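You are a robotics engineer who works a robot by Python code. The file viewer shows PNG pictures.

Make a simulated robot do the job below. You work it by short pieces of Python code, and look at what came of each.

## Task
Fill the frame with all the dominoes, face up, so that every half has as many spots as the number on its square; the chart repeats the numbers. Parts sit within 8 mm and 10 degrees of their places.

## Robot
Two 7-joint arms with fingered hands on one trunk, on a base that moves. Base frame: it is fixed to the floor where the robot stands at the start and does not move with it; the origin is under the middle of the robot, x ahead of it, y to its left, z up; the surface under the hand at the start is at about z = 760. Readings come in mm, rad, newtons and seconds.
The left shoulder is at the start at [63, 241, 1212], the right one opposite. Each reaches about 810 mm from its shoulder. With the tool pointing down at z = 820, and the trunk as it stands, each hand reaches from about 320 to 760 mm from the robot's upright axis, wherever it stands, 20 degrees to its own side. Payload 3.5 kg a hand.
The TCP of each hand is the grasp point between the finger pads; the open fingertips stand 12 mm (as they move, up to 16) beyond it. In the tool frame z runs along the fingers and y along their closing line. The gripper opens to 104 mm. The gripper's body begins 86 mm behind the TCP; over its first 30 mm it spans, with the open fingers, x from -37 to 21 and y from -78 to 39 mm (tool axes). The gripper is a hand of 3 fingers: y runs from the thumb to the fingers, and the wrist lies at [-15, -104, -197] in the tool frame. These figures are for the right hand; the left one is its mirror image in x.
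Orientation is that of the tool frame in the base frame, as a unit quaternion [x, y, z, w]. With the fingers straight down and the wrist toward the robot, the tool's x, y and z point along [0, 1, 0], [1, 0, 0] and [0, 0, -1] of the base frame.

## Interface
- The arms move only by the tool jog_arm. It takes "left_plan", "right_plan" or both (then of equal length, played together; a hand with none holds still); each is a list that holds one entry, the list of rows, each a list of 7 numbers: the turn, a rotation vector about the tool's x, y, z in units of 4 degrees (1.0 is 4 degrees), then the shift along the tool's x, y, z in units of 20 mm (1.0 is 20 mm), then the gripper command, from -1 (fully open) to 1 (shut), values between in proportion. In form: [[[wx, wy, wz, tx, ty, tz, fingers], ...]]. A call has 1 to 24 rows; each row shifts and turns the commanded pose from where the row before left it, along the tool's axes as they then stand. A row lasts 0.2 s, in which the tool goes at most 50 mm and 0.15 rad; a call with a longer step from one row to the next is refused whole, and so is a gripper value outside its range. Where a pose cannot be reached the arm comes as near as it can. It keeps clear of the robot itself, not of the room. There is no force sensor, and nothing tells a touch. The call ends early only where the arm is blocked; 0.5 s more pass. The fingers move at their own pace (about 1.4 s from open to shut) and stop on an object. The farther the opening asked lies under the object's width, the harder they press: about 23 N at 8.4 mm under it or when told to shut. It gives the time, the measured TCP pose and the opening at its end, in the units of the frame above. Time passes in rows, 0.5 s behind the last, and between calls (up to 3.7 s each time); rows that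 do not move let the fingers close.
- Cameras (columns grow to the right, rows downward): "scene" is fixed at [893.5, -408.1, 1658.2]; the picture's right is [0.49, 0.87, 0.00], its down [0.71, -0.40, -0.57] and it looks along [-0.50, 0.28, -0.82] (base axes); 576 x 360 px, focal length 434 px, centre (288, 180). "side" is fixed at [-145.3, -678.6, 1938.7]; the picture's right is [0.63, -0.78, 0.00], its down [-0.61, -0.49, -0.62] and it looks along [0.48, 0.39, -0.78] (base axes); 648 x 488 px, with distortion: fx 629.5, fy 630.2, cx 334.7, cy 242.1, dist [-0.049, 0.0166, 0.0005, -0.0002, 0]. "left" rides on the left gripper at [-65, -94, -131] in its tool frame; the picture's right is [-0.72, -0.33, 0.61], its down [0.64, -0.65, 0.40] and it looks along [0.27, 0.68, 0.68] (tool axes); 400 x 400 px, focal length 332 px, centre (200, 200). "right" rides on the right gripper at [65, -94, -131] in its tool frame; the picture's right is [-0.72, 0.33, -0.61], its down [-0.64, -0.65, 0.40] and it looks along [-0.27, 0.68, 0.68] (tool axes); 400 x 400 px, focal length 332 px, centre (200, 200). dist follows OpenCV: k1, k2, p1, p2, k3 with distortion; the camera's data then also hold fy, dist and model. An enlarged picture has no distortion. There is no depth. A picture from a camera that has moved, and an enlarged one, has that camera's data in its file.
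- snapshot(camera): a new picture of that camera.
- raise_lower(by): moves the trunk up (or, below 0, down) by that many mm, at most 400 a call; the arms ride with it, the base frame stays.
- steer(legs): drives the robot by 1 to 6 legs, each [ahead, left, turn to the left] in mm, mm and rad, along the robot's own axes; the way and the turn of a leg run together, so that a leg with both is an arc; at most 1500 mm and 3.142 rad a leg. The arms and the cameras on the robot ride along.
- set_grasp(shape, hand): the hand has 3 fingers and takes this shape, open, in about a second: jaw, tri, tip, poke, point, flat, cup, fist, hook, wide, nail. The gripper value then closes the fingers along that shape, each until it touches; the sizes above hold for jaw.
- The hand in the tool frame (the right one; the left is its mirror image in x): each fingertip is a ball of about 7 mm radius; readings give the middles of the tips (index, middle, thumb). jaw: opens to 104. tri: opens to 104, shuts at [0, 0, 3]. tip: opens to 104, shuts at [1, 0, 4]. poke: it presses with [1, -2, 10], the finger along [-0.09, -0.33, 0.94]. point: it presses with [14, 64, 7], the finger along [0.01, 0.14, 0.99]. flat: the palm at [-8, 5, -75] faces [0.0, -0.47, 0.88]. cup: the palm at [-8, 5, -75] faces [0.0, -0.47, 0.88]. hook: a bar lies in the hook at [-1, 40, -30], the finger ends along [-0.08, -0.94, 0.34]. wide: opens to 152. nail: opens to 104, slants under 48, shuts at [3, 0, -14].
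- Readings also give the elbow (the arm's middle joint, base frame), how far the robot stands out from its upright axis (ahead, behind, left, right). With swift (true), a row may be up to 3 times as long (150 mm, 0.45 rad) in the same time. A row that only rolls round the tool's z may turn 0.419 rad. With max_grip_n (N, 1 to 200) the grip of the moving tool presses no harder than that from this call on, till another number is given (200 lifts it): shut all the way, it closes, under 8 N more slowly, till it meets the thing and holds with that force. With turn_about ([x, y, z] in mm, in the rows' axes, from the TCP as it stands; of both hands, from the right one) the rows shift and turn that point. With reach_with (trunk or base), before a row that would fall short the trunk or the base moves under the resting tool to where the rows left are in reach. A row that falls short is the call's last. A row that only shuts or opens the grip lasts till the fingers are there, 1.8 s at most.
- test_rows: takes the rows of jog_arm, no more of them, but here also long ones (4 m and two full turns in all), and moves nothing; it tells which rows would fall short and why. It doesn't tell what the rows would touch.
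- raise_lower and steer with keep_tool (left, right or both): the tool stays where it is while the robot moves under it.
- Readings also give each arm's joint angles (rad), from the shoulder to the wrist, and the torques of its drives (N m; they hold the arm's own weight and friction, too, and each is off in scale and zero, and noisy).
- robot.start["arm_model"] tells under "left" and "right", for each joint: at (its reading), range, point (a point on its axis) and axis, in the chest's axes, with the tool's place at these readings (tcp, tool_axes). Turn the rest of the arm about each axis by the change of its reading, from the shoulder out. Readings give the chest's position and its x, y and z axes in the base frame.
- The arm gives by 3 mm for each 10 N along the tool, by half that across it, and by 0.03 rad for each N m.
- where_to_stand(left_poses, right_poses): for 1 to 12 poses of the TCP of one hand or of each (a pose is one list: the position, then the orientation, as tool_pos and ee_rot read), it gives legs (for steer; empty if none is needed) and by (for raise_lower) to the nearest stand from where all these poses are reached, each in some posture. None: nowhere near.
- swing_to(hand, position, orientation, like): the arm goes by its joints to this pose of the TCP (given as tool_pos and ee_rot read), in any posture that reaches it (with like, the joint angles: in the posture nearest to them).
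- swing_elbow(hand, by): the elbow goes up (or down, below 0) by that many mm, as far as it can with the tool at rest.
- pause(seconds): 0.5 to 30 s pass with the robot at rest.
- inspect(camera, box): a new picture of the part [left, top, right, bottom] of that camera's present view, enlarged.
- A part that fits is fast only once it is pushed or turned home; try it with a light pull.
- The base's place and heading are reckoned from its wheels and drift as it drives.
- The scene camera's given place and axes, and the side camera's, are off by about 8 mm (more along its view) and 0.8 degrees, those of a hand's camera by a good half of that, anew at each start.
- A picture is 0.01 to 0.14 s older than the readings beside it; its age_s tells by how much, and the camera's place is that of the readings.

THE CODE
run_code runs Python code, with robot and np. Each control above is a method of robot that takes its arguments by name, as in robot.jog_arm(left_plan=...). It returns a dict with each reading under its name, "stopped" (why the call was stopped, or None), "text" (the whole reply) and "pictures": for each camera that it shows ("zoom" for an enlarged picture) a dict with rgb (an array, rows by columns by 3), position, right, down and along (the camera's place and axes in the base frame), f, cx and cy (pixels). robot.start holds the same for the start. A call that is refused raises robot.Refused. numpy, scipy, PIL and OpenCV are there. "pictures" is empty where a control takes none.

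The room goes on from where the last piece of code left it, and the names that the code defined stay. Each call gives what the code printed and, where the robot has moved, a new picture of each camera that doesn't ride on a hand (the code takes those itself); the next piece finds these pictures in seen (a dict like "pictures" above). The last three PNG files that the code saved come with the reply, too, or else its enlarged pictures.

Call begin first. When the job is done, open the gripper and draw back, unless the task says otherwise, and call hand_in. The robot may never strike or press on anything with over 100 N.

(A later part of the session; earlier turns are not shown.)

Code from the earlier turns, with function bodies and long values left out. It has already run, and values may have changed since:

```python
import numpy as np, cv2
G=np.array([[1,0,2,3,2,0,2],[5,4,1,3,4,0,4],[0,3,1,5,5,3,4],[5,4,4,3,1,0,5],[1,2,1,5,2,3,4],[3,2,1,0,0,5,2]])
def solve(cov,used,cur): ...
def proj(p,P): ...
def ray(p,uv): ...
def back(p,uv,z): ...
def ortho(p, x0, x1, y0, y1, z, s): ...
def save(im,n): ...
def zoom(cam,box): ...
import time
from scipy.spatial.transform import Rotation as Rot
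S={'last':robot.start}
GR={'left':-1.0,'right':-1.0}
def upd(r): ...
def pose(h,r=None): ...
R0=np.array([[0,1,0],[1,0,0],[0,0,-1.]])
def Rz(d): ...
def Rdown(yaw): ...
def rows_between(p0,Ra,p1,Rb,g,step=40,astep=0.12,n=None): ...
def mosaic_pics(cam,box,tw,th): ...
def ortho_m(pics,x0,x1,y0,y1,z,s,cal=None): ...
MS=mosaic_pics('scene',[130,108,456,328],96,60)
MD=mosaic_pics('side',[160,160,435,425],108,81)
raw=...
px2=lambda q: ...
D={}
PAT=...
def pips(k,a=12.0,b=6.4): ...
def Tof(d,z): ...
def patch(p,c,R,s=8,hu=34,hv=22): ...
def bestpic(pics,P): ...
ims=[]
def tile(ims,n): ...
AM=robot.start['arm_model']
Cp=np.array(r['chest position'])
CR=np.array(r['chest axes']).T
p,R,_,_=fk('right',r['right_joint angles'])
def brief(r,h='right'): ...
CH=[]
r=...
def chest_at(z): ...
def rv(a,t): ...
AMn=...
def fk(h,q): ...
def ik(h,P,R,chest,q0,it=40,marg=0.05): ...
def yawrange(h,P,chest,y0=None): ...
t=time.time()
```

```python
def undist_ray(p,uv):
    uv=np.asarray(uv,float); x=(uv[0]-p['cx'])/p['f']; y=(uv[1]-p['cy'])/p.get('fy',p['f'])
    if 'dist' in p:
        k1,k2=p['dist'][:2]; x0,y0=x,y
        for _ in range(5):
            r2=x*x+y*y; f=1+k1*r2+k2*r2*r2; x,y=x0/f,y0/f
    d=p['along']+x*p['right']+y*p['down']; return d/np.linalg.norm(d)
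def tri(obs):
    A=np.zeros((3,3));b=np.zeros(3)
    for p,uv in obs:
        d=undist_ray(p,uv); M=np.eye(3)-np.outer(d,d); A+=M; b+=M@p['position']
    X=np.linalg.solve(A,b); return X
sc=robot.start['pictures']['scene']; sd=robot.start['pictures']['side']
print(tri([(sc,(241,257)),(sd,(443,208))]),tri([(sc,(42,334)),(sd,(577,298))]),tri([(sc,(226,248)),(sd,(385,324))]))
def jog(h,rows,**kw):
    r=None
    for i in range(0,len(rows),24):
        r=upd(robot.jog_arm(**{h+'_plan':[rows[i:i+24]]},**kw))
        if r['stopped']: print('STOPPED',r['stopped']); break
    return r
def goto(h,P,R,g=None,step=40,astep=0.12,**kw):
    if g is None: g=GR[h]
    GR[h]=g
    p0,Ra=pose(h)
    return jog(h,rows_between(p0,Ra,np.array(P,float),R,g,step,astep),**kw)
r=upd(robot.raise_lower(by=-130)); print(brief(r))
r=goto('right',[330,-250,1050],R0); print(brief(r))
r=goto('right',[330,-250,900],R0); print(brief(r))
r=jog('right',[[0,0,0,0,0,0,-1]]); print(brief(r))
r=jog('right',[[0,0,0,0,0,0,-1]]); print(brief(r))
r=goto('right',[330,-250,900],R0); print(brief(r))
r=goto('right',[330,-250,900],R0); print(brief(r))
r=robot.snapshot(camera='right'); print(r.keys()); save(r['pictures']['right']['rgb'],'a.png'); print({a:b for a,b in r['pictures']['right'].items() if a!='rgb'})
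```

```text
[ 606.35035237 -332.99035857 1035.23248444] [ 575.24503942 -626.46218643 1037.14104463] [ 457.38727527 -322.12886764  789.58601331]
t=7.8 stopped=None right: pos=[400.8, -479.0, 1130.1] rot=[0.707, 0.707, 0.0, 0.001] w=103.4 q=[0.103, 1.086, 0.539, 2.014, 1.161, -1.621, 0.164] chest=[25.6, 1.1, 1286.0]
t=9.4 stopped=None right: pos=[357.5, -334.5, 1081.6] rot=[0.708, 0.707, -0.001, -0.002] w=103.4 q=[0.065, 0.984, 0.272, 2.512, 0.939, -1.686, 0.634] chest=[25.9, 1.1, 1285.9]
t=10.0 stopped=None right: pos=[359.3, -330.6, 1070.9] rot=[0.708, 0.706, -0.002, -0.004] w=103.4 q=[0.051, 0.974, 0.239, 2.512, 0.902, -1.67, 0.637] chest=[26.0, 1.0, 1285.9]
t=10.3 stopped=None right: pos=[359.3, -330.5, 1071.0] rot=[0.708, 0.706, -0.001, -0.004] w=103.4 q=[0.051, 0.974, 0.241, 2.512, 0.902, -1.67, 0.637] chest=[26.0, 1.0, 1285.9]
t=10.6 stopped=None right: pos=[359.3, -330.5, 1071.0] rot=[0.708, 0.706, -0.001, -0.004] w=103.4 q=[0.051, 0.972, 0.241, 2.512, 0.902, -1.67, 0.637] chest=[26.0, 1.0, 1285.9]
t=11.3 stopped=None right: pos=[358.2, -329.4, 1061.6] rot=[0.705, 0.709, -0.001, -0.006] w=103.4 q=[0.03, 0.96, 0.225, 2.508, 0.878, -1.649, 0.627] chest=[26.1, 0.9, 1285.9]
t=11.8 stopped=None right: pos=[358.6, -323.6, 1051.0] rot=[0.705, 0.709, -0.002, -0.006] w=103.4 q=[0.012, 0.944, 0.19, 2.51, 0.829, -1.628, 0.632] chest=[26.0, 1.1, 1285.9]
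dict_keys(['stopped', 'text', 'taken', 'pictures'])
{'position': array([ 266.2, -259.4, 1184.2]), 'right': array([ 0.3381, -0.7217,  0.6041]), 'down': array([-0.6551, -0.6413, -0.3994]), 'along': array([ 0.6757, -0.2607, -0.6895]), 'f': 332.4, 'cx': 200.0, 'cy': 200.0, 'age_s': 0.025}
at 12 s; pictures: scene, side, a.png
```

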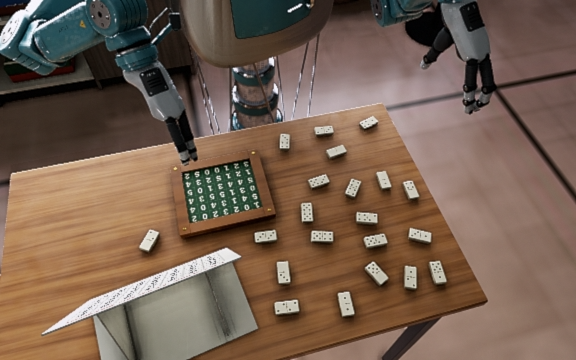

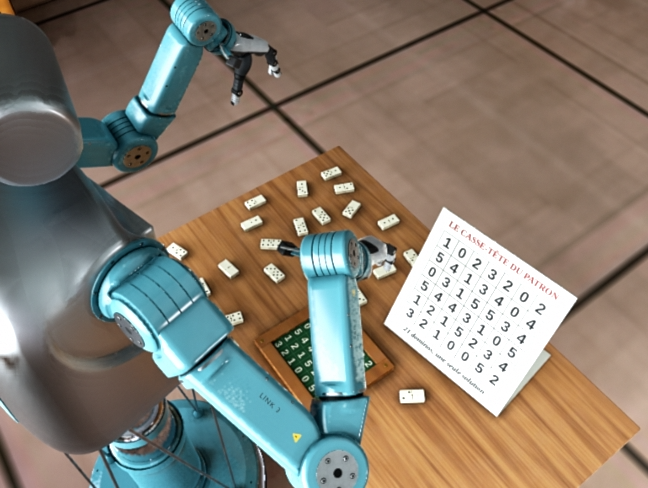

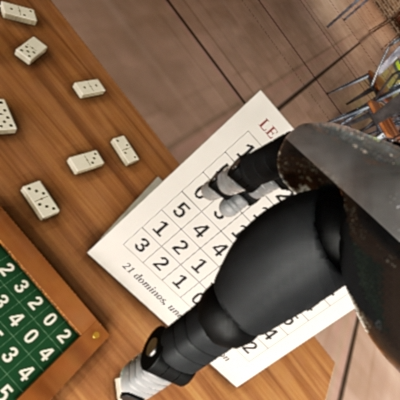

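```python
print(S['last']['text'])
class Fail(Exception): pass
def goto(h,P,R,g=None,step=40,astep=0.12,check=True,**kw):
    if g is None: g=GR[h]
    p0,Ra=pose(h); P=np.array(P,float)
    rows=rows_between(p0,Ra,P,R,g,step,astep)
    if check:
        t=robot.test_rows(**{h+'_plan':[rows[:24]]})['text']
        if not t.startswith('every row is in reach'): raise Fail(t)
    GR[h]=g
    r=jog(h,rows,**kw)
    p1,Rb=pose(h)
    if r['stopped'] or np.linalg.norm(p1-P)>6 or Rot.from_matrix(Rb.T@R).magnitude()>0.04: raise Fail(r['text'])
    return r
r=goto('right',[370,-320,900],R0); print(brief(r))
r=goto('right',[330,-250,900],R0); print(brief(r))
r=jog('right',[[0,0,0,0,0,0,-1]]); print(brief(r))
r=goto('right',[330,-250,900],R0); print(brief(r))
r=goto('right',[330,-250,900],R0); print(brief(r))
r=robot.snapshot(camera='right'); save(r['pictures']['right']['rgb'],'a.png'); print({a:b for a,b in r['pictures']['right'].items() if a!='rgb'})
```

```text
time: 11.8
left_tool_pos: [558.8, 104.2, 1142.6]
left_ee_rot: [0.707, 0.708, 0.0, 0.0]
left_gripper_width: 103.7
left_shape: jaw
left_fingertips: [[-6.0, 58.3, 3.2], [10.9, 59.3, 4.3], [-0.4, -58.9, 2.2]]
left_joint angles: [0.984, -0.103, -0.304, 1.684, -0.017, -1.969, 0.312]
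left_joint torques: [14.45, -1.56, 1.77, 3.35, 0.08, 0.8, 0.01]
left_elbow: [299.3, 199.7, 1123.3]
right_tool_pos: [358.6, -323.6, 1051.0]
right_ee_rot: [0.705, 0.709, -0.002, -0.006]
right_gripper_width: 103.4
right_shape: jaw
right_fingertips: [[6.7, 57.9, 2.5], [-11.2, 58.8, 3.5], [-0.1, -59.3, 2.0]]
right_joint angles: [0.012, 0.944, 0.19, 2.51, 0.829, -1.628, 0.632]
right_joint torques: [2.46, 8.8, 5.2, 2.19, -0.35, 0.45, 0.05]
right_elbow: [63.2, -488.3, 1111.2]
right hand out of reach, approached as far as the arm can: row 1 (row 1: joint 4 at its end (1 is at the shoulder); short by 25.0 mm and 0.0 rad)
right joints allow a turn about the tool's z of: [0.0, -4.014]
trunk travel left (down, up): [-379.0, 375.0]
robot x, y, heading: [-1.5, 0.8, -0.001]
stands out: [634.0, 240.0, 298.0, 566.0]
chest position: [26.0, 1.1, 1285.9]
chest axes: [[0.9974, 0.0, -0.0726], [0.0, 1.0, 0.0], [0.0726, 0.0, 0.9974]]
t=13.1 stopped=None right: pos=[367.3, -321.7, 902.1] rot=[0.705, 0.709, -0.001, -0.003] w=103.7 q=[-0.225, 0.749, -0.021, 2.255, 0.431, -1.203, 0.489] chest=[25.9, 1.0, 1285.9]
t=14.2 stopped=None right: pos=[330.6, -248.7, 899.1] rot=[0.709, 0.705, -0.001, 0.001] w=103.7 q=[-0.251, 0.588, -0.215, 2.416, 0.131, -1.342, 0.581] chest=[26.1, 0.8, 1285.9]
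t=14.6 stopped=None right: pos=[330.2, -247.1, 900.2] rot=[0.708, 0.706, -0.001, 0.001] w=103.7 q=[-0.25, 0.586, -0.215, 2.416, 0.131, -1.344, 0.581] chest=[26.0, 1.0, 1285.9]
t=15.3 stopped=None right: pos=[329.1, -251.2, 898.8] rot=[0.708, 0.706, -0.002, 0.0] w=103.7 q=[-0.262, 0.597, -0.201, 2.414, 0.143, -1.332, 0.579] chest=[26.0, 1.0, 1285.9]
t=15.8 stopped=None right: pos=[330.5, -249.6, 900.2] rot=[0.708, 0.706, 0.003, -0.001] w=103.7 q=[-0.26, 0.597, -0.195, 2.414, 0.15, -1.326, 0.581] chest=[26.0, 1.0, 1285.9]
{'position': array([ 235.9, -185.9, 1031.5]), 'right': array([ 0.3192, -0.7241,  0.6115]), 'down': array([-0.6542, -0.6352, -0.4107]), 'along': array([ 0.6857, -0.2689, -0.6764]), 'f': 332.4, 'cx': 200.0, 'cy': 200.0, 'age_s': 0.03}
at 16 s; pictures: scene, side, a.png
```

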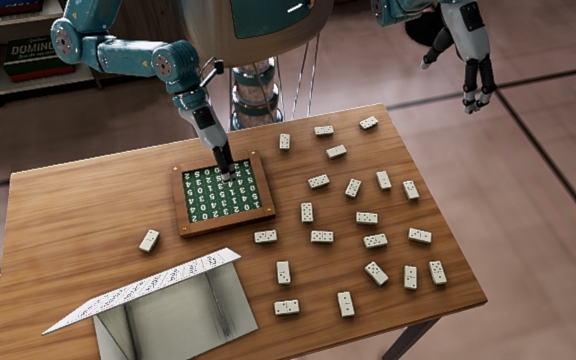

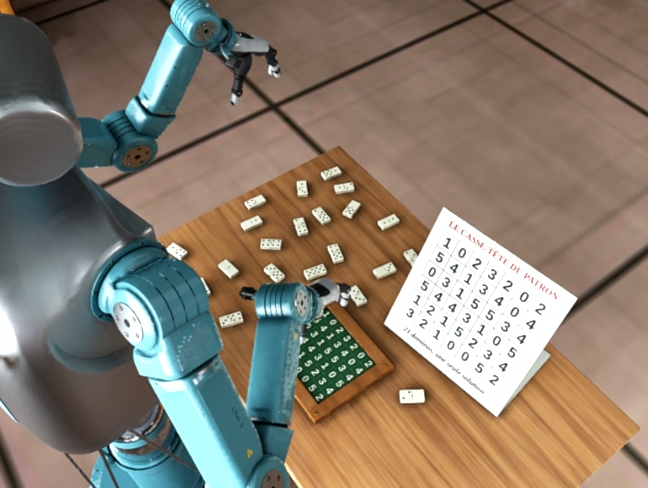

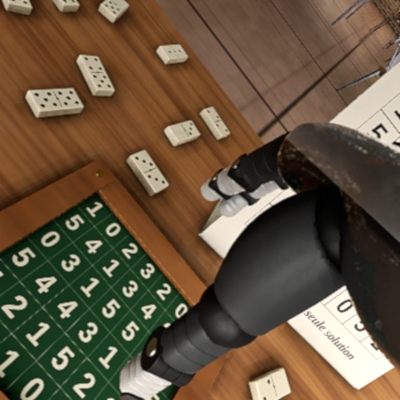

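```python
def snap(c): return robot.snapshot(camera=c)['pictures'][c]
def gray(p): return cv2.cvtColor(p['rgb'],cv2.COLOR_RGB2GRAY).astype(np.float32)
def shift(a,b):
    W=np.eye(2,3,dtype=np.float32)
    _,W=cv2.findTransformECC(a,b,W,cv2.MOTION_TRANSLATION,(cv2.TERM_CRITERIA_EPS|cv2.TERM_CRITERIA_COUNT,100,1e-6))
    return W[:,2]
box=[10,220,130,340]
ref=zoom('right',box)
def rep(tag):
    r=S['last']; z=zoom('right',box); s=shift(gray(ref),gray(z))*230/z['f']
    print(tag,r['right_tool_pos'],r['right_ee_rot'],z['position'],z['along'],'img shift mm',s.round(2))
rep('start')
for i in range(4):
    jog('right',[[0,0,0,0,0,0,-1]]); rep('zero')
upd(robot.pause(seconds=1)); rep('pause')
for i in range(3):
    jog('right',[[0,0,0,0,0,0.5,-1],[0,0,0,0,0,-0.5,-1]]); rep('back&forth')
for i in range(4):
    jog('right',[[0,0,0,0.025,0,0,-1]]); rep('0.5mm')
for i in range(4):
    jog('right',[[0,0,0,-0.025,0,0,-1]]); rep('-0.5mm')
```

```text
start [330.5, -249.6, 900.2] [0.708, 0.706, 0.003, -0.001] [ 235.9 -185.9 1031.5] [ 0.6857 -0.2689 -0.6764] img shift mm [-0.  0.]
zero [330.6, -249.7, 900.2] [0.708, 0.706, 0.003, -0.001] [ 236.  -186.  1031.5] [ 0.6859 -0.2689 -0.6763] img shift mm [-0.12  0.06]
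zero [330.6, -249.7, 900.2] [0.708, 0.706, 0.003, -0.001] [ 236.  -186.  1031.4] [ 0.6858 -0.2689 -0.6763] img shift mm [-0.11  0.04]
zero [330.5, -249.6, 900.2] [0.708, 0.706, 0.003, -0.001] [ 235.9 -186.  1031.4] [ 0.6858 -0.2688 -0.6763] img shift mm [-0.08  0.  ]
zero [330.5, -249.7, 900.2] [0.708, 0.706, 0.003, -0.001] [ 235.9 -186.  1031.4] [ 0.6858 -0.2688 -0.6763] img shift mm [-0.08 -0.01]
pause [330.5, -249.6, 900.2] [0.708, 0.706, 0.003, -0.001] [ 235.9 -186.  1031.4] [ 0.6858 -0.2688 -0.6763] img shift mm [-0.05  0.02]
back&forth [332.4, -251.5, 899.3] [0.708, 0.706, 0.003, -0.001] [ 236.4 -186.1 1031.7] [ 0.6855 -0.2688 -0.6766] img shift mm [-0.76  0.29]
back&forth [332.6, -251.7, 899.3] [0.708, 0.706, 0.003, -0.001] [ 236.6 -186.3 1031.7] [ 0.6853 -0.269  -0.6768] img shift mm [-1.01  0.26]
back&forth [332.6, -251.0, 899.3] [0.708, 0.706, 0.003, -0.001] [ 238.2 -187.1 1030. ] [ 0.6866 -0.2673 -0.6761] img shift mm [-1.65  0.56]
0.5mm [331.7, -249.4, 900.3] [0.708, 0.706, 0.003, -0.001] [ 235.3 -185.5 1030.8] [ 0.6862 -0.2676 -0.6764] img shift mm [-0.17  0.75]
0.5mm [331.7, -249.4, 900.4] [0.708, 0.706, 0.003, -0.001] [ 235.3 -185.5 1030.8] [ 0.6862 -0.2676 -0.6763] img shift mm [-0.22  0.83]
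0.5mm [331.8, -249.4, 900.4] [0.708, 0.706, 0.003, -0.001] [ 235.4 -185.5 1030.8] [ 0.6863 -0.2676 -0.6763] img shift mm [-0.25  0.87]
0.5mm [331.6, -247.4, 899.3] [0.708, 0.706, 0.003, -0.001] [ 237.8 -184.7 1030.9] [ 0.686  -0.268  -0.6764] img shift mm [0.17 1.73]
-0.5mm [331.8, -249.9, 899.6] [0.708, 0.706, 0.003, -0.001] [ 237.1 -186.7 1031.5] [ 0.686  -0.2673 -0.6767] img shift mm [-0.22  0.83]
-0.5mm [331.8, -249.9, 899.7] [0.708, 0.706, 0.003, -0.001] [ 237.1 -186.7 1031.5] [ 0.6862 -0.2671 -0.6767] img shift mm [-0.22  0.86]
-0.5mm [332.3, -249.8, 899.8] [0.708, 0.706, 0.003, -0.001] [ 236.5 -185.5 1032.2] [ 0.6862 -0.2681 -0.6761] img shift mm [-0.97  0.18]
-0.5mm [332.6, -249.4, 899.6] [0.708, 0.706, 0.003, -0.001] [ 236.8 -185.2 1032. ] [ 0.6862 -0.268  -0.6762] img shift mm [-0.69  0.6 ]
at 24 s; pictures: scene, side, 095_zoom.png, 097_zoom.png, 099_zoom.png
```

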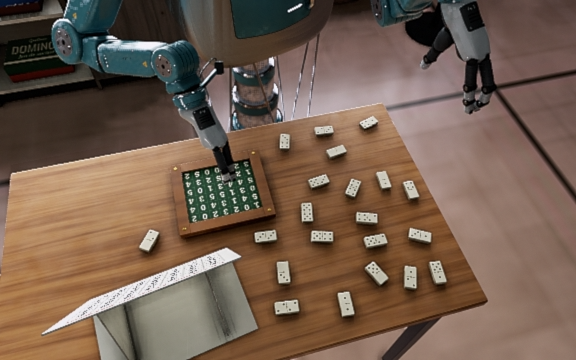

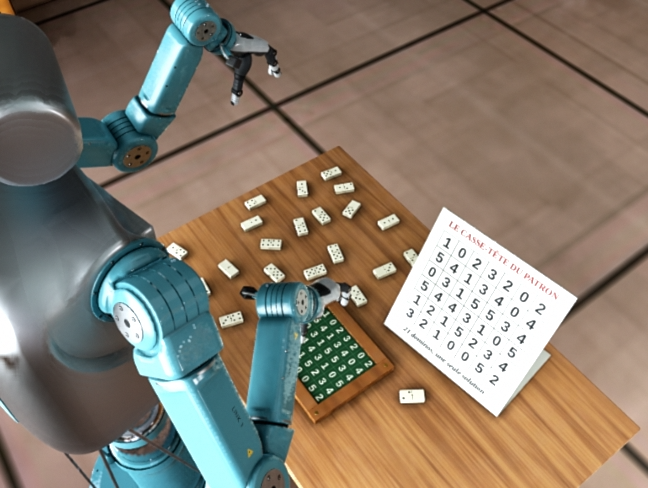

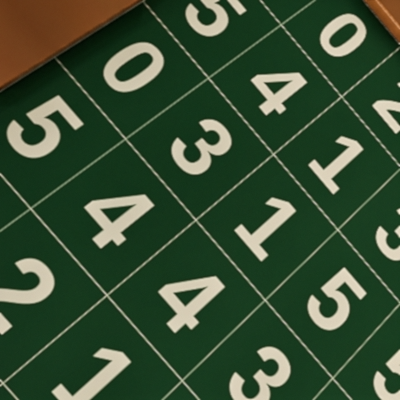

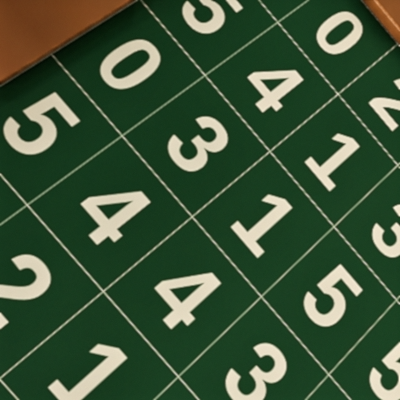

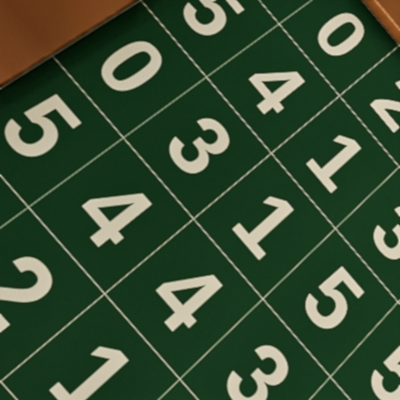

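```python
CMD={h:pose(h) for h in('left','right')}
CMD['right']=(np.array([332,-250.3,899.7]),CMD['right'][1])
# chart as a slanted quad
CHQ=np.array([[457,-315,760],[425,-615,760],[575,-630,1020],[606,-325,1020.]])
_g=np.linspace(0,1,21); CHP=np.array([(1-b)*((1-a)*CHQ[0]+a*CHQ[1])+b*((1-a)*CHQ[3]+a*CHQ[2]) for a in _g for b in _g])
CHP=np.vstack([CHP,[(1-b)*CHQ[3]+b*np.array([680,-335,760]) for b in _g]])
HS=[([-15,-104,-197],60),([-12,-70,-150],50),([-8,-25,-100],50),([65,-94,-131],25),([0,25,-45],30),([0,-25,-45],25),([0,0,0],25)]
def clearance(P,R,h='right'):
    m=np.array([1 if h=='right' else -1,1,1])
    return min(np.linalg.norm(CHP-(P+R@(np.array(c)*m)),axis=1).min()-r for c,r in HS)
def resync(h): CMD[h]=pose(h)
def goto(h,P,R,g=None,step=40,astep=0.12,check=True,gain=0.4,n=None,tol=6,**kw):
    if g is None: g=GR[h]
    p0,Ra=CMD[h]; P=np.array(P,float)
    rvv=Rot.from_matrix(Ra.T@R).as_rotvec()
    c=min(clearance(p0+(P-p0)*s,Ra@Rot.from_rotvec(rvv*s).as_matrix(),h) for s in np.linspace(0,1,12))
    if c<10: raise Fail(f'chart clearance {c:.0f}')
    rows=rows_between(p0,Ra,P,R,g,step,astep,n)
    if check:
        t=robot.test_rows(**{h+'_plan':[rows[:24]]})['text']
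        if not t.startswith('every row is in reach'): raise Fail(t)
    GR[h]=g
    r=jog(h,rows,**kw)
    p1,Rb=pose(h)
    if r['stopped'] or 'out of reach' in r['text'] or np.linalg.norm(p1-P)>tol or Rot.from_matrix(Rb.T@R).magnitude()>0.04:
        resync(h); raise Fail(r['text'])
    CMD[h]=(P+gain*(p1-P), R@Rot.from_rotvec(gain*Rot.from_matrix(R.T@Rb).as_rotvec()).as_matrix())
    return r
r=goto('left',[450,420,1100],R0); print(brief(r,'left'))
CAL=[]
def grab():
    p=snap('right'); CAL.append((p,pose('right'))); return p
def Rt(yaw,ax=0,ay=0): return Rdown(yaw)@Rot.from_euler('xy',[ax,ay],degrees=True).as_matrix()
for P,R in [([330,-250,850],Rt(0)),([350,-290,830],Rt(-30)),([360,-200,850],Rt(-60)),([400,-100,860],Rt(-60)),([430,-130,850],Rt(-20)),([480,-130,880],Rt(0)),([450,-50,840],Rt(0,10,0)),([400,-50,850],Rt(30)),([400,-30,850],Rt(70)),([380,-100,880],Rt(100)),([380,-170,840],Rt(130)),([380,-220,850],Rt(100,0,12)),([380,-280,840],Rt(70,-12,0)),([340,-300,870],Rt(35,0,-12))]:
    try:
        r=goto('right',P,R); grab(); print(np.round(pose('right')[0]-P,1),np.degrees(Rot.from_matrix(pose('right')[1]@R.T).as_rotvec()).round(2),r['right_joint angles'],r['chest position'])
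    except Fail as e: print('FAIL',P,str(e)[:300])
save(tile([c[0]['rgb'] for c in CAL],4),'a.png')
```

```text
t=26.3 stopped=None left: pos=[451.9, 419.7, 1097.4] rot=[0.707, 0.707, 0.0, 0.001] w=103.9 q=[0.372, 1.019, 0.124, 2.016, 0.993, -1.566, 0.314] chest=[26.3, -1.1, 1284.5]
[-1.4 -1.6  0.7] [-0.08  0.24  0.32] [-0.305, 0.567, -0.232, 2.274, 0.084, -1.159, 0.564] [26.1, -0.9, 1284.5]
[-1.1  1.5 -0.1] [-0.07 -0.57  0.16] [-0.253, 0.295, -0.155, 2.145, -0.244, -1.307, 0.831] [26.0, -0.8, 1284.5]
[ 0.7 -1.1  2.3] [-0.08 -0.14  0.02] [0.005, 0.031, -0.457, 1.997, -0.672, -1.808, 1.304] [26.1, -1.0, 1284.0]
[-0.1 -0.3  1.3] [-0.08 -0.14  0.02] [0.29, -0.073, -0.716, 1.686, -0.6, -1.96, 1.538] [25.9, -1.0, 1284.0]
[-1.4 -1.7 -0.8] [ 0.29 -0.22  0.05] [0.312, 0.305, -0.785, 1.881, -0.201, -1.557, 1.136] [26.0, -0.7, 1284.0]
[ 1.9 -0.9  0.1] [-0.24  0.08 -0.32] [0.478, 0.386, -0.756, 1.82, 0.099, -1.386, 0.808] [25.9, -0.7, 1284.0]
[-0.3  1.8 -2. ] [0.01 0.06 0.08] [0.506, 0.157, -0.84, 1.611, 0.077, -1.468, 0.84] [26.1, -1.2, 1284.0]
[ 0.   0.1 -0.9] [-0.06 -0.1  -0.16] [0.419, 0.428, -0.953, 1.92, 0.216, -1.183, 0.532] [25.9, -1.0, 1284.1]
[-0.1  0.8  0.1] [ 0.11 -0.02  0.08] [0.695, 0.497, -1.124, 1.717, 0.915, -0.946, -0.248] [25.9, -0.8, 1284.1]
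[ 2.  -0.3  0.2] [ 0.35 -0.08 -0.13] [0.813, 0.667, -1.127, 1.709, 1.463, -1.115, -0.969] [26.2, -0.8, 1284.0]
[-1.6 -1.5 -0.6] [0.22 0.08 0.24] [0.859, 0.63, -1.166, 1.398, 1.641, -1.412, -1.696] [26.0, -0.8, 1284.1]
[ 3.1 -1.4  0.1] [-0.25  0.07 -0.28] [0.824, 0.773, -1.112, 1.398, 1.737, -1.312, -1.295] [26.2, -0.7, 1284.1]
[0.3 2.1 0.5] [0.04 0.22 0.23] [0.379, 1.101, -0.845, 1.621, 2.009, -0.719, -1.407] [26.2, -0.7, 1284.1]
[-1.3  0.   1.6] [-0.08 -0.01 -0.25] [0.005, 1.279, -0.679, 2.236, 0.311, -0.702, 0.531] [26.0, -0.8, 1284.1]
at 46 s; pictures: scene, side, a.png
```

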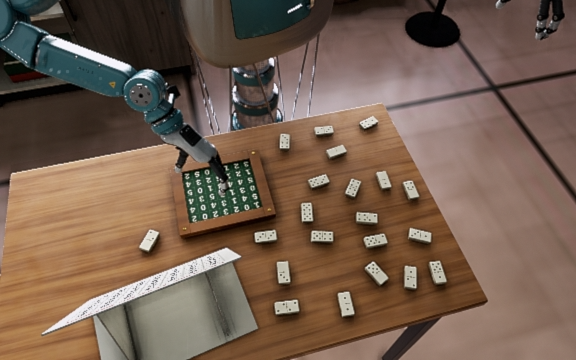

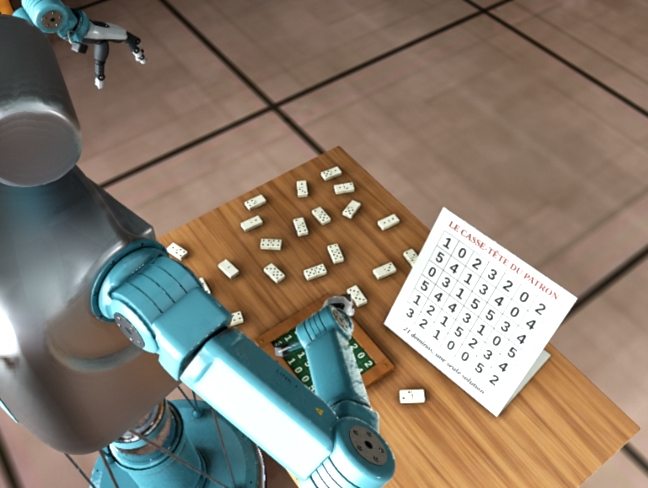

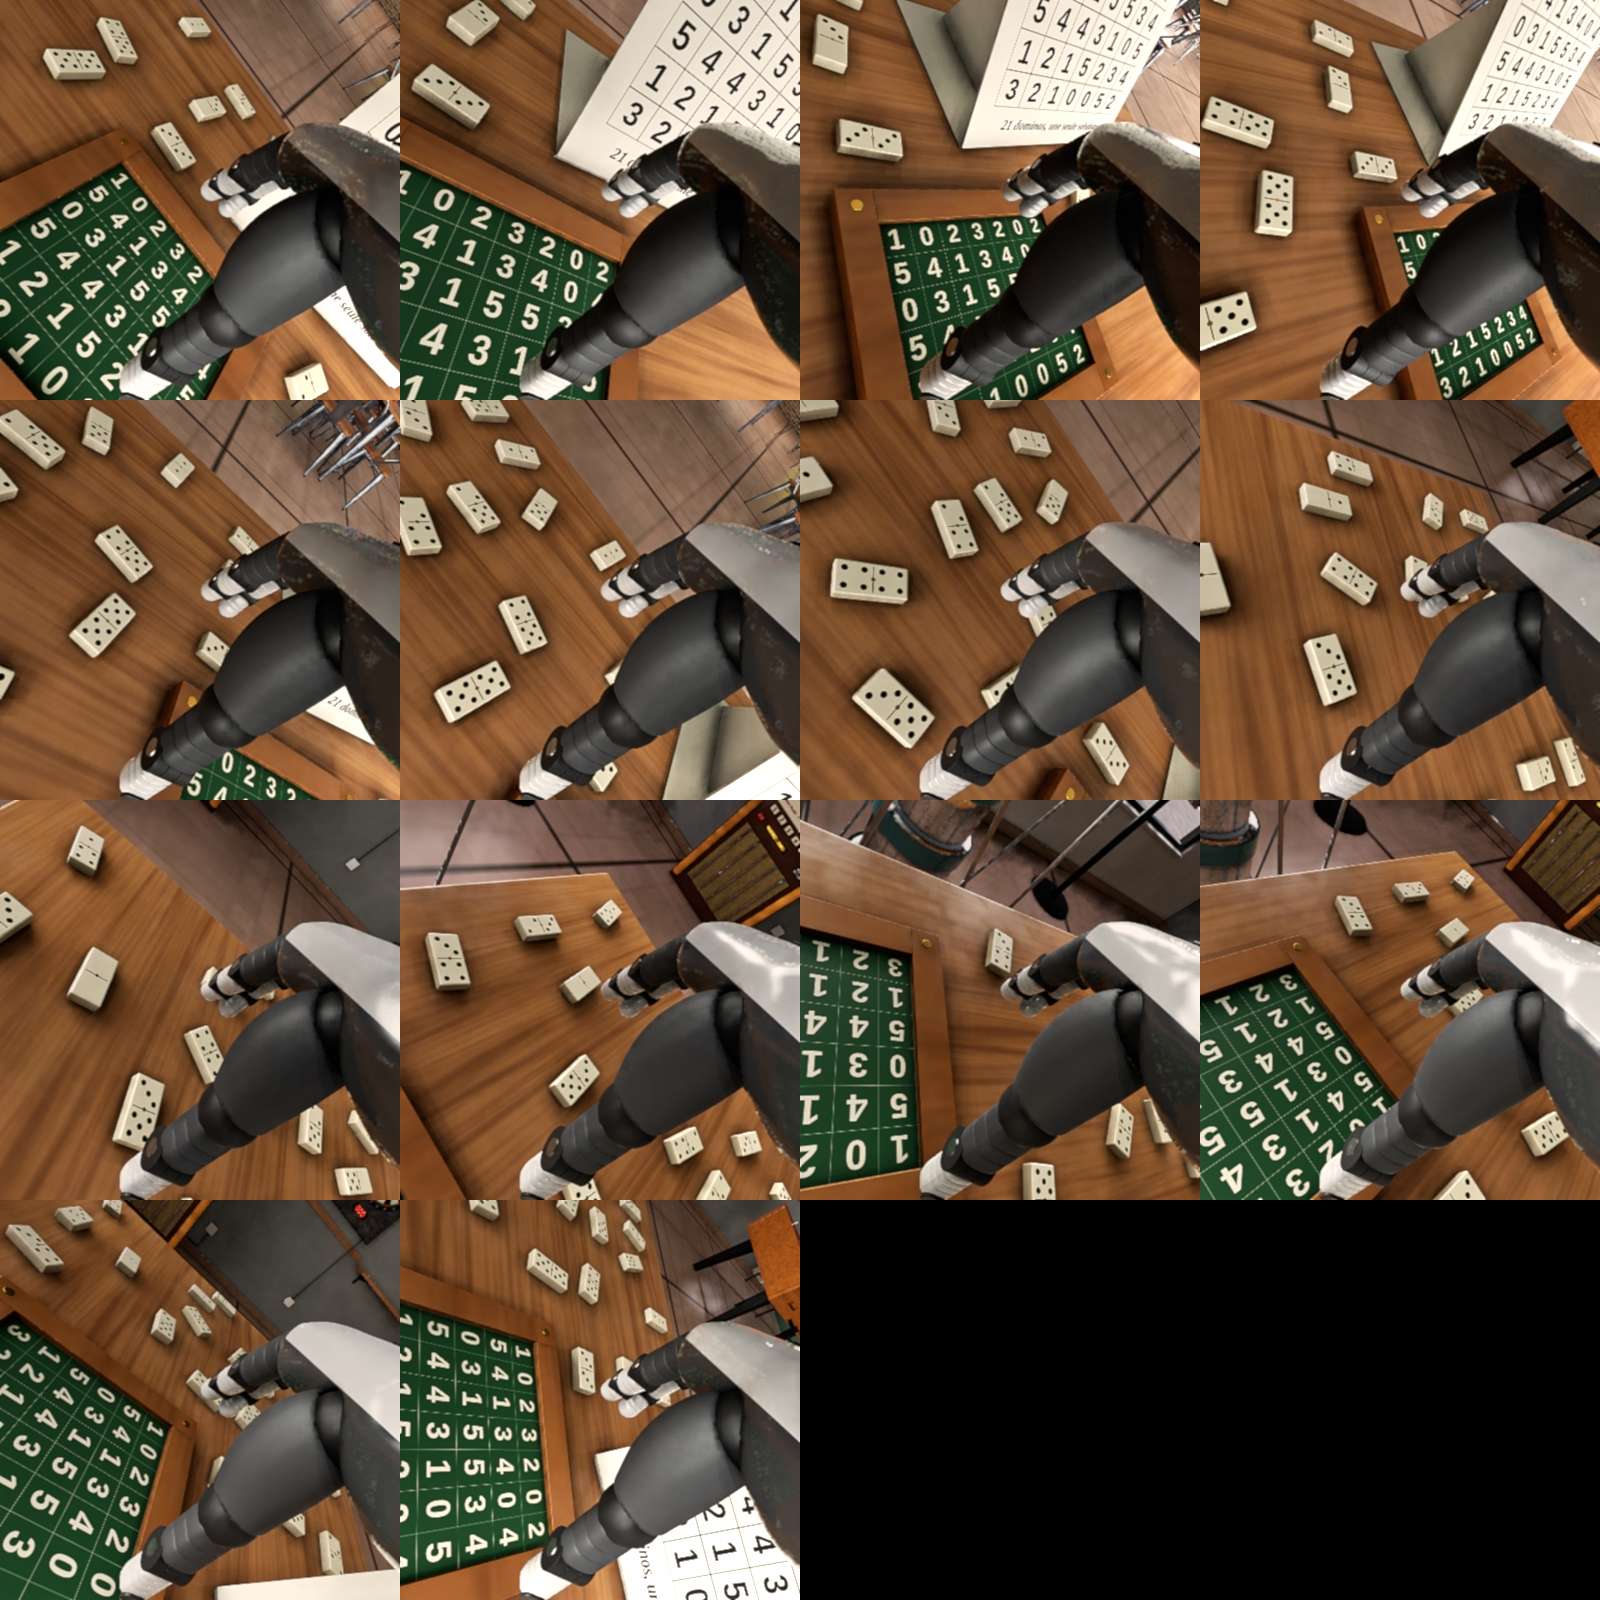

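```python
from scipy.optimize import least_squares
from scipy import ndimage as ndi
FR=dict(x=298.3,y=-258.9,th=-14.5,pitch=25.15,z=770.); ZT=770.; PA,PB=12.0,6.24
DOFF=np.zeros((6,2))
def F2B(a,b,dz=0): return np.array([FR['x'],FR['y'],FR['z']+dz])+Rz(FR['th'])@np.array([a,b,0])
def cellab(r,c): return np.array([(2.5-r)*FR['pitch'],(3-c)*FR['pitch']])
def digitP(r,c): return F2B(*(cellab(r,c)+DOFF[G[r,c]]))
def pipP(k,d=None,z=None):
    c,R=Tof(D[k] if d is None else d,ZT if z is None else z); return c+pips(k,PA,PB)@R.T
def lin(rgb): return (rgb.astype(np.float32)/255)
def blob(p,X,R,kind,dbg=False):
    # returns image uv of the centroid, or None
    hw,s=(4,10) if kind=='pip' else (11,6)
    if (X-p['position'])@p['along']<50: return None
    im=patch(p,X,R,s=s,hu=hw,hv=hw).astype(np.float32)
    if ((im[...,0]>250)&(im[...,1]<30)).any(): return None
    g=im[...,1] if kind=='pip' else im[...,0]
    n=g.shape[0]; yy,xx=np.mgrid[:n,:n]; U=(xx+.5)/s-hw; V=hw-(yy+.5)/s
    if kind=='pip':
        rr=np.hypot(U,V); ring=(rr>3.2)&(rr<4); bg=np.median(g[ring]); fg=np.percentile(g[rr<2.5],5)
        if bg<90 or fg>0.62*bg: return None
        w=np.clip(((bg-g)/(bg-fg)-0.25)/0.5,0,1); lo,hi=8,22
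    else:
        bg=np.percentile(g,35); fg=np.percentile(g,95)
        col=np.median(im[g<=bg],axis=0)
        if fg-bg<60 or col[1]<col[0]*1.3: return None
        w=np.clip(((g-bg)/(fg-bg)-0.25)/0.5,0,1); lo,hi=35,125
    lab,nl=ndi.label(w>0.5)
    if nl==0: return None
    sc=ndi.sum(np.exp(-(U*U+V*V)/(2*(hw/2)**2)),lab,range(1,nl+1)); m=lab==(np.argmax(sc)+1)
    if m[0].any() or m[-1].any() or m[:,0].any() or m[:,-1].any(): return None
    m=ndi.binary_dilation(m,iterations=max(2,s//2)); w=w*m; A=w.sum()/s/s
    if not lo<A<hi: return None
    u=(w*U).sum()/w.sum(); v=(w*V).sum()/w.sum()
    if kind=='pip':
        ev=np.linalg.eigvalsh(np.cov(np.stack([U.ravel(),V.ravel()]),aweights=w.ravel()))
        if ev[1]>1.6*ev[0]: return None
    return proj(p,X+u*R[:,0]+v*R[:,1]),A,np.array([u,v])
def inview(p,X,m=0):
    if (X-p['position'])@p['along']<50: return False
    uv=proj(p,X);H,W=p['rgb'].shape[:2]; return m<uv[0]<W-m and m<uv[1]<H-m
def detect(p,doms=None,cells=None,maxd=1e9):
    o=[]
    for k in (D if doms is None else doms):
        R=Rz(D[k][2])
        for i,X in enumerate(pipP(k)):
            if inview(p,X) and np.linalg.norm(X-p['position'])<maxd:
                b=blob(p,X,R,'pip')
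                if b: o.append((('p',k,i),*b))
    for r,c in ([(r,c) for r in range(6) for c in range(7)] if cells is None else cells):
        X=digitP(r,c)
        if inview(p,X):
            b=blob(p,X,Rz(FR['th']),'dig')
            if b: o.append((('d',r,c),*b))
    return o
def moved(p,dp=(0,0,0),dr=(0,0,0)):
    q=dict(p); R=Rot.from_rotvec(dr).as_matrix(); q['position']=p['position']+np.array(dp)
    for a in('right','down','along'): q[a]=R@p[a]
    return q
oS=[detect(p) for p in MS]; print(sum(map(len,oS)))
A={d:[] for d in range(6)}
for o in oS:
    for f in o:
        if f[0][0]=='d': A[G[f[0][1],f[0][2]]].append((f[2],*f[3]))
for d in A: print(d,np.mean(A[d],0).round(2),np.std(A[d],0).round(2))
print(np.mean([f[2] for o in oS for f in o if f[0][0]=='p']))
def draw(p,o=None):
    im=p['rgb'].copy()
    for k in D:
        for X in pipP(k):
            if inview(p,X): cv2.circle(im,tuple(int(x) for x in proj(p,X)),1,(255,0,0),-1)
    for r in range(6):
        for c in range(7):
            X=digitP(r,c)
            if inview(p,X): cv2.circle(im,tuple(int(x) for x in proj(p,X)),2,(255,0,255),-1)
    for f in (o or []): cv2.circle(im,tuple(int(x) for x in f[1]),3,(0,255,255),1)
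    return im
save(tile([draw(c[0]) for c in CAL[:12]],4),'a.png')
```

```text
167
0 [91.11  0.65 -0.77] [1.19 0.54 0.12]
1 [ 7.298e+01 -6.000e-02 -8.500e-01] [1.21 0.41 0.07]
2 [85.78  0.25 -0.7 ] [1.73 0.49 0.13]
3 [86.27  0.56 -1.28] [0.34 0.44 0.06]
4 [87.75  0.34 -1.37] [0.34 0.46 0.1 ]
5 [94.21  0.79 -0.69] [0.69 0.56 0.1 ]
13.605921
at 46 s; pictures: a.png
```

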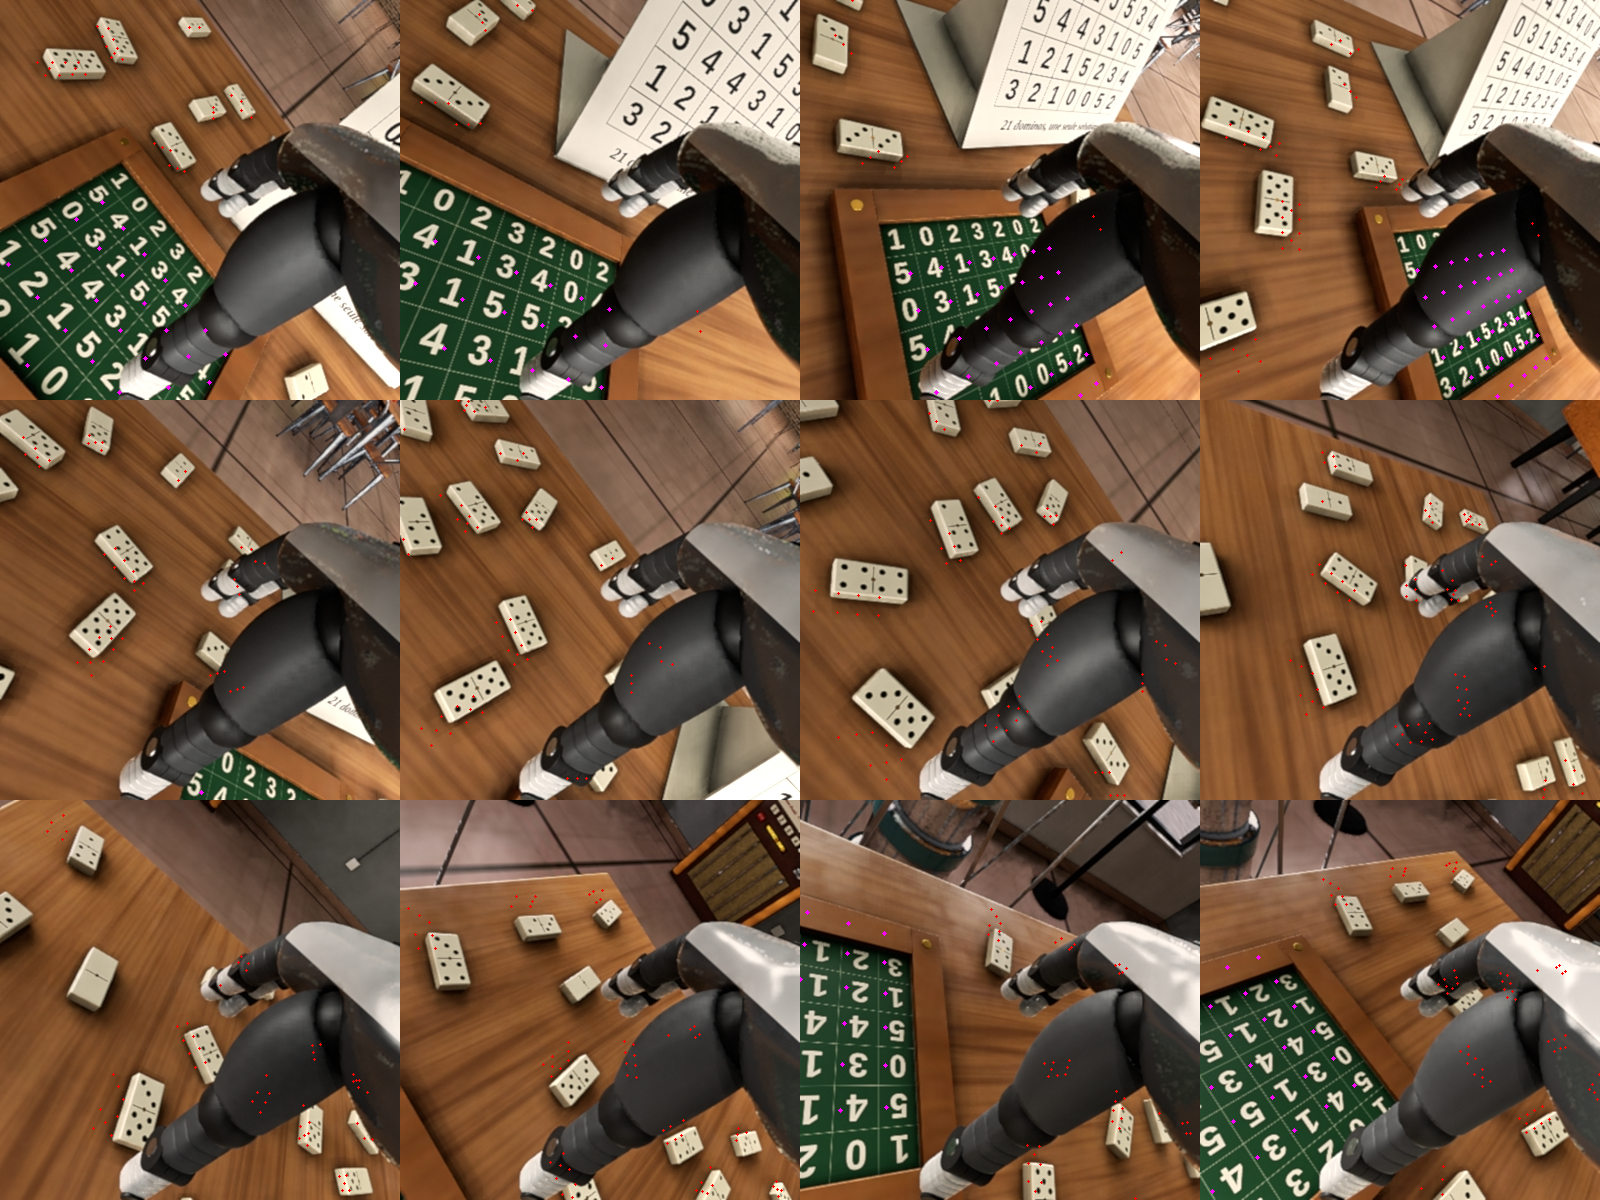

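```python
KEYS=list(D)
for d in A: DOFF[d]=np.mean(A[d],0)[1:]-np.mean([np.mean(A[e],0)[1:] for e in A],0)
def featP(f):
    if f[0]=='p': return pipP(f[1])[f[2]]
    if f[0]=='c': return np.array([D[f[1]][0],D[f[1]][1],ZT])
    return digitP(f[1],f[2])
def camR(p): return np.stack([p['right'],p['down'],p['along']],1)
def ortho_R(M): return Rot.from_matrix(M).as_matrix()
def setcam(p,pos,R):
    q=dict(p); q['position']=pos; q['right'],q['down'],q['along']=R[:,0],R[:,1],R[:,2]; return q
# nominal hand-eye from the data
HEt=np.mean([R.T@(p['position']-P) for p,(P,R) in CAL],0); HER=Rot.from_matrix([R.T@camR(p) for p,(P,R) in CAL]).mean().as_matrix()
print(HEt,np.std([R.T@(p['position']-P) for p,(P,R) in CAL],0),np.degrees(np.std([Rot.from_matrix(R.T@camR(p)@HER.T).as_rotvec() for p,(P,R) in CAL],0)))
def toolpose_from(p,PR):
    # average the two noisy readings of the same pose
    P,R=PR; R2=ortho_R(camR(p))@HER.T; Rm=Rot.from_matrix([R,R2]).mean().as_matrix()
    return (P+p['position']-Rm@HEt)/2,Rm
TP=[toolpose_from(*c) for c in CAL]
X6={'scene':np.zeros(6),'side':np.zeros(6),'he':np.zeros(6)}; XI=np.zeros((len(CAL),6))
rot=lambda v:cv2.Rodrigues(np.array(v,float))[0]
def calfix(p,name): return setcam(p,p['position']+X6[name][:3],rot(X6[name][3:]/1000)@ortho_R(camR(p)))
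def handcam(p,P,R): return setcam(p,P+R@(HEt+X6['he'][:3]),R@rot(X6['he'][3:]/1000)@HER)
def calcam(i): return handcam(CAL[i][0],TP[i][0]+XI[i,:3],rot(XI[i,3:]/1000)@TP[i][1])
def pack(): return np.r_[X6['scene'],X6['side'],X6['he'],XI.ravel(),np.array([D[k] for k in KEYS]).ravel(),ZT,PA,PB,FR['x'],FR['y'],FR['th'],FR['pitch'],FR['z'],DOFF.ravel()]
def unpack(x):
    global XI,ZT,PA,PB,DOFF
    X6['scene'],X6['side'],X6['he']=x[:6].copy(),x[6:12].copy(),x[12:18].copy(); n=18+6*len(CAL); XI=x[18:n].reshape(-1,6).copy()
    for i,k in enumerate(KEYS): D[k]=x[n+3*i:n+3*i+3].copy()
    n+=63; ZT,PA,PB,FR['x'],FR['y'],FR['th'],FR['pitch'],FR['z']=x[n:n+8]; DOFF=x[n+8:].reshape(6,2).copy()
def allP():
    T={}
    for k in KEYS:
        for i,X in enumerate(pipP(k)): T[('p',k,i)]=X
        T[('c',k)]=np.array([D[k][0],D[k][1],ZT])
    R=Rz(FR['th']); o=np.array([FR['x'],FR['y'],FR['z']])
    for r in range(6):
        for c in range(7): T[('d',r,c)]=o+R[:,:2]@(cellab(r,c)+DOFF[G[r,c]])
    return T
def BA(oS,oD,oH,sh=0.15,nfev=12,verbose=True):
    x0=pack(); D0=np.array([D[k] for k in KEYS])
    def res(x,parts=False):
        unpack(x); T=allP(); out=[[],[],[]]
        for j,(pics,obs,nm) in enumerate(((MS,oS,'scene'),(MD,oD,'side'))):
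            for p,o in zip(pics,obs):
                if o: out[j].append(((proj(calfix(p,nm),[T[f[0]] for f in o])-np.array([f[1] for f in o]))/0.25).ravel())
        for i,o in enumerate(oH):
            if o: out[2].append(((proj(calcam(i),[T[f[0]] for f in o])-np.array([f[1] for f in o]))/sh).ravel())
        out=[np.concatenate(o) if o else np.zeros(0) for o in out]
        if parts: return out
        pr=[X6['scene']/15,X6['side']/15,X6['he']/8,(XI/[.7,.7,.7,2,2,2]).ravel(),(np.array([D[k] for k in KEYS])-D0).ravel()/100,DOFF.mean(0)*100,[(PA-12)/.5]]
        return np.concatenate(out+pr)
    s=least_squares(res,x0,loss='soft_l1',f_scale=2,max_nfev=nfev,x_scale='jac'); o=res(s.x,True)
    if verbose:
        print('n',[len(a)//2 for a in o],'rms(sigma)',[round(float(np.sqrt(np.mean(a**2))),2) if len(a) else 0 for a in o],'med',[round(float(np.median(np.abs(a))),2) if len(a) else 0 for a in o])
        print({k:v.round(1) for k,v in X6.items()},'ZT',round(ZT,2),round(PA,3),round(PB,3),{k:round(v,3) for k,v in FR.items()})
    return s
man={2:[(('d',0,0),(97,237)),(('d',5,6),(279,353)),(('d',3,0),(118,349)),(('c',(3,3)),(71,135))],
10:[(('d',0,0),(103,349)),(('d',5,0),(95,159)),(('c',(3,4)),(199,148))],
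6:[(('c',(4,4)),(73,178)),(('c',(3,5)),(94,302)),(('c',(2,4)),(154,124))],
8:[(('c',(0,0)),(96,174)),(('c',(1,4)),(87,47)),(('c',(3,5)),(141,303))],
4:[(('c',(5,5)),(103,220)),(('c',(4,5)),(125,150)),(('c',(1,1)),(178,67))],
0:[(('d',0,0),(120,181)),(('c',(3,3)),(175,143)),(('c',(5,5)),(74,60)),(('d',5,3),(54,379))]}
oH=[man.get(i,[]) for i in range(len(CAL))]
sideman={('c',(1,5)):(347,91),('c',(1,1)):(731,163),('c',(0,4)):(196,447),('c',(1,4)):(129,859),('c',(3,3)):(861,558),('c',(5,5)):(655,573),('d',0,0):(822,706),('d',5,6):(1024,989),('d',0,6):(1081,773)}
oD=[[] for _ in MD]
for f,q in sideman.items():
    X=np.array([*px2(q),770]); p=bestpic(MD,X); i=[id(a) for a in MD].index(id(p)); oD[i].append((f,proj(p,X)))
t=time.time(); s=BA(oS,oD,oH,sh=1.0); print(time.time()-t)
save(tile([draw(calcam(i)) for i in range(12)],4),'a.png')
```

```text
[  64.83858823  -94.20582346 -130.89765829] [0.80049866 0.60655784 0.6565621 ] [0.07306267 0.07523404 0.08285606]
n [167, 9, 20] rms(sigma) [3.96, 63.76, 24.06] med [2.34, 38.72, 18.68]
{'scene': array([ 0.,  0., -0.,  0., -0., -0.]), 'side': array([-6.3,  1.3, -2.6, -0.1,  5.9,  8.8]), 'he': array([ 0. , -0.4,  0.4,  1.2,  0.1,  0.2])} ZT 770.0 12.003 6.24 {'x': np.float64(298.313), 'y': np.float64(-259.024), 'th': np.float64(-14.506), 'pitch': np.float64(25.156), 'z': np.float64(769.984)}
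9.513079643249512
at 46 s; pictures: a.png
```

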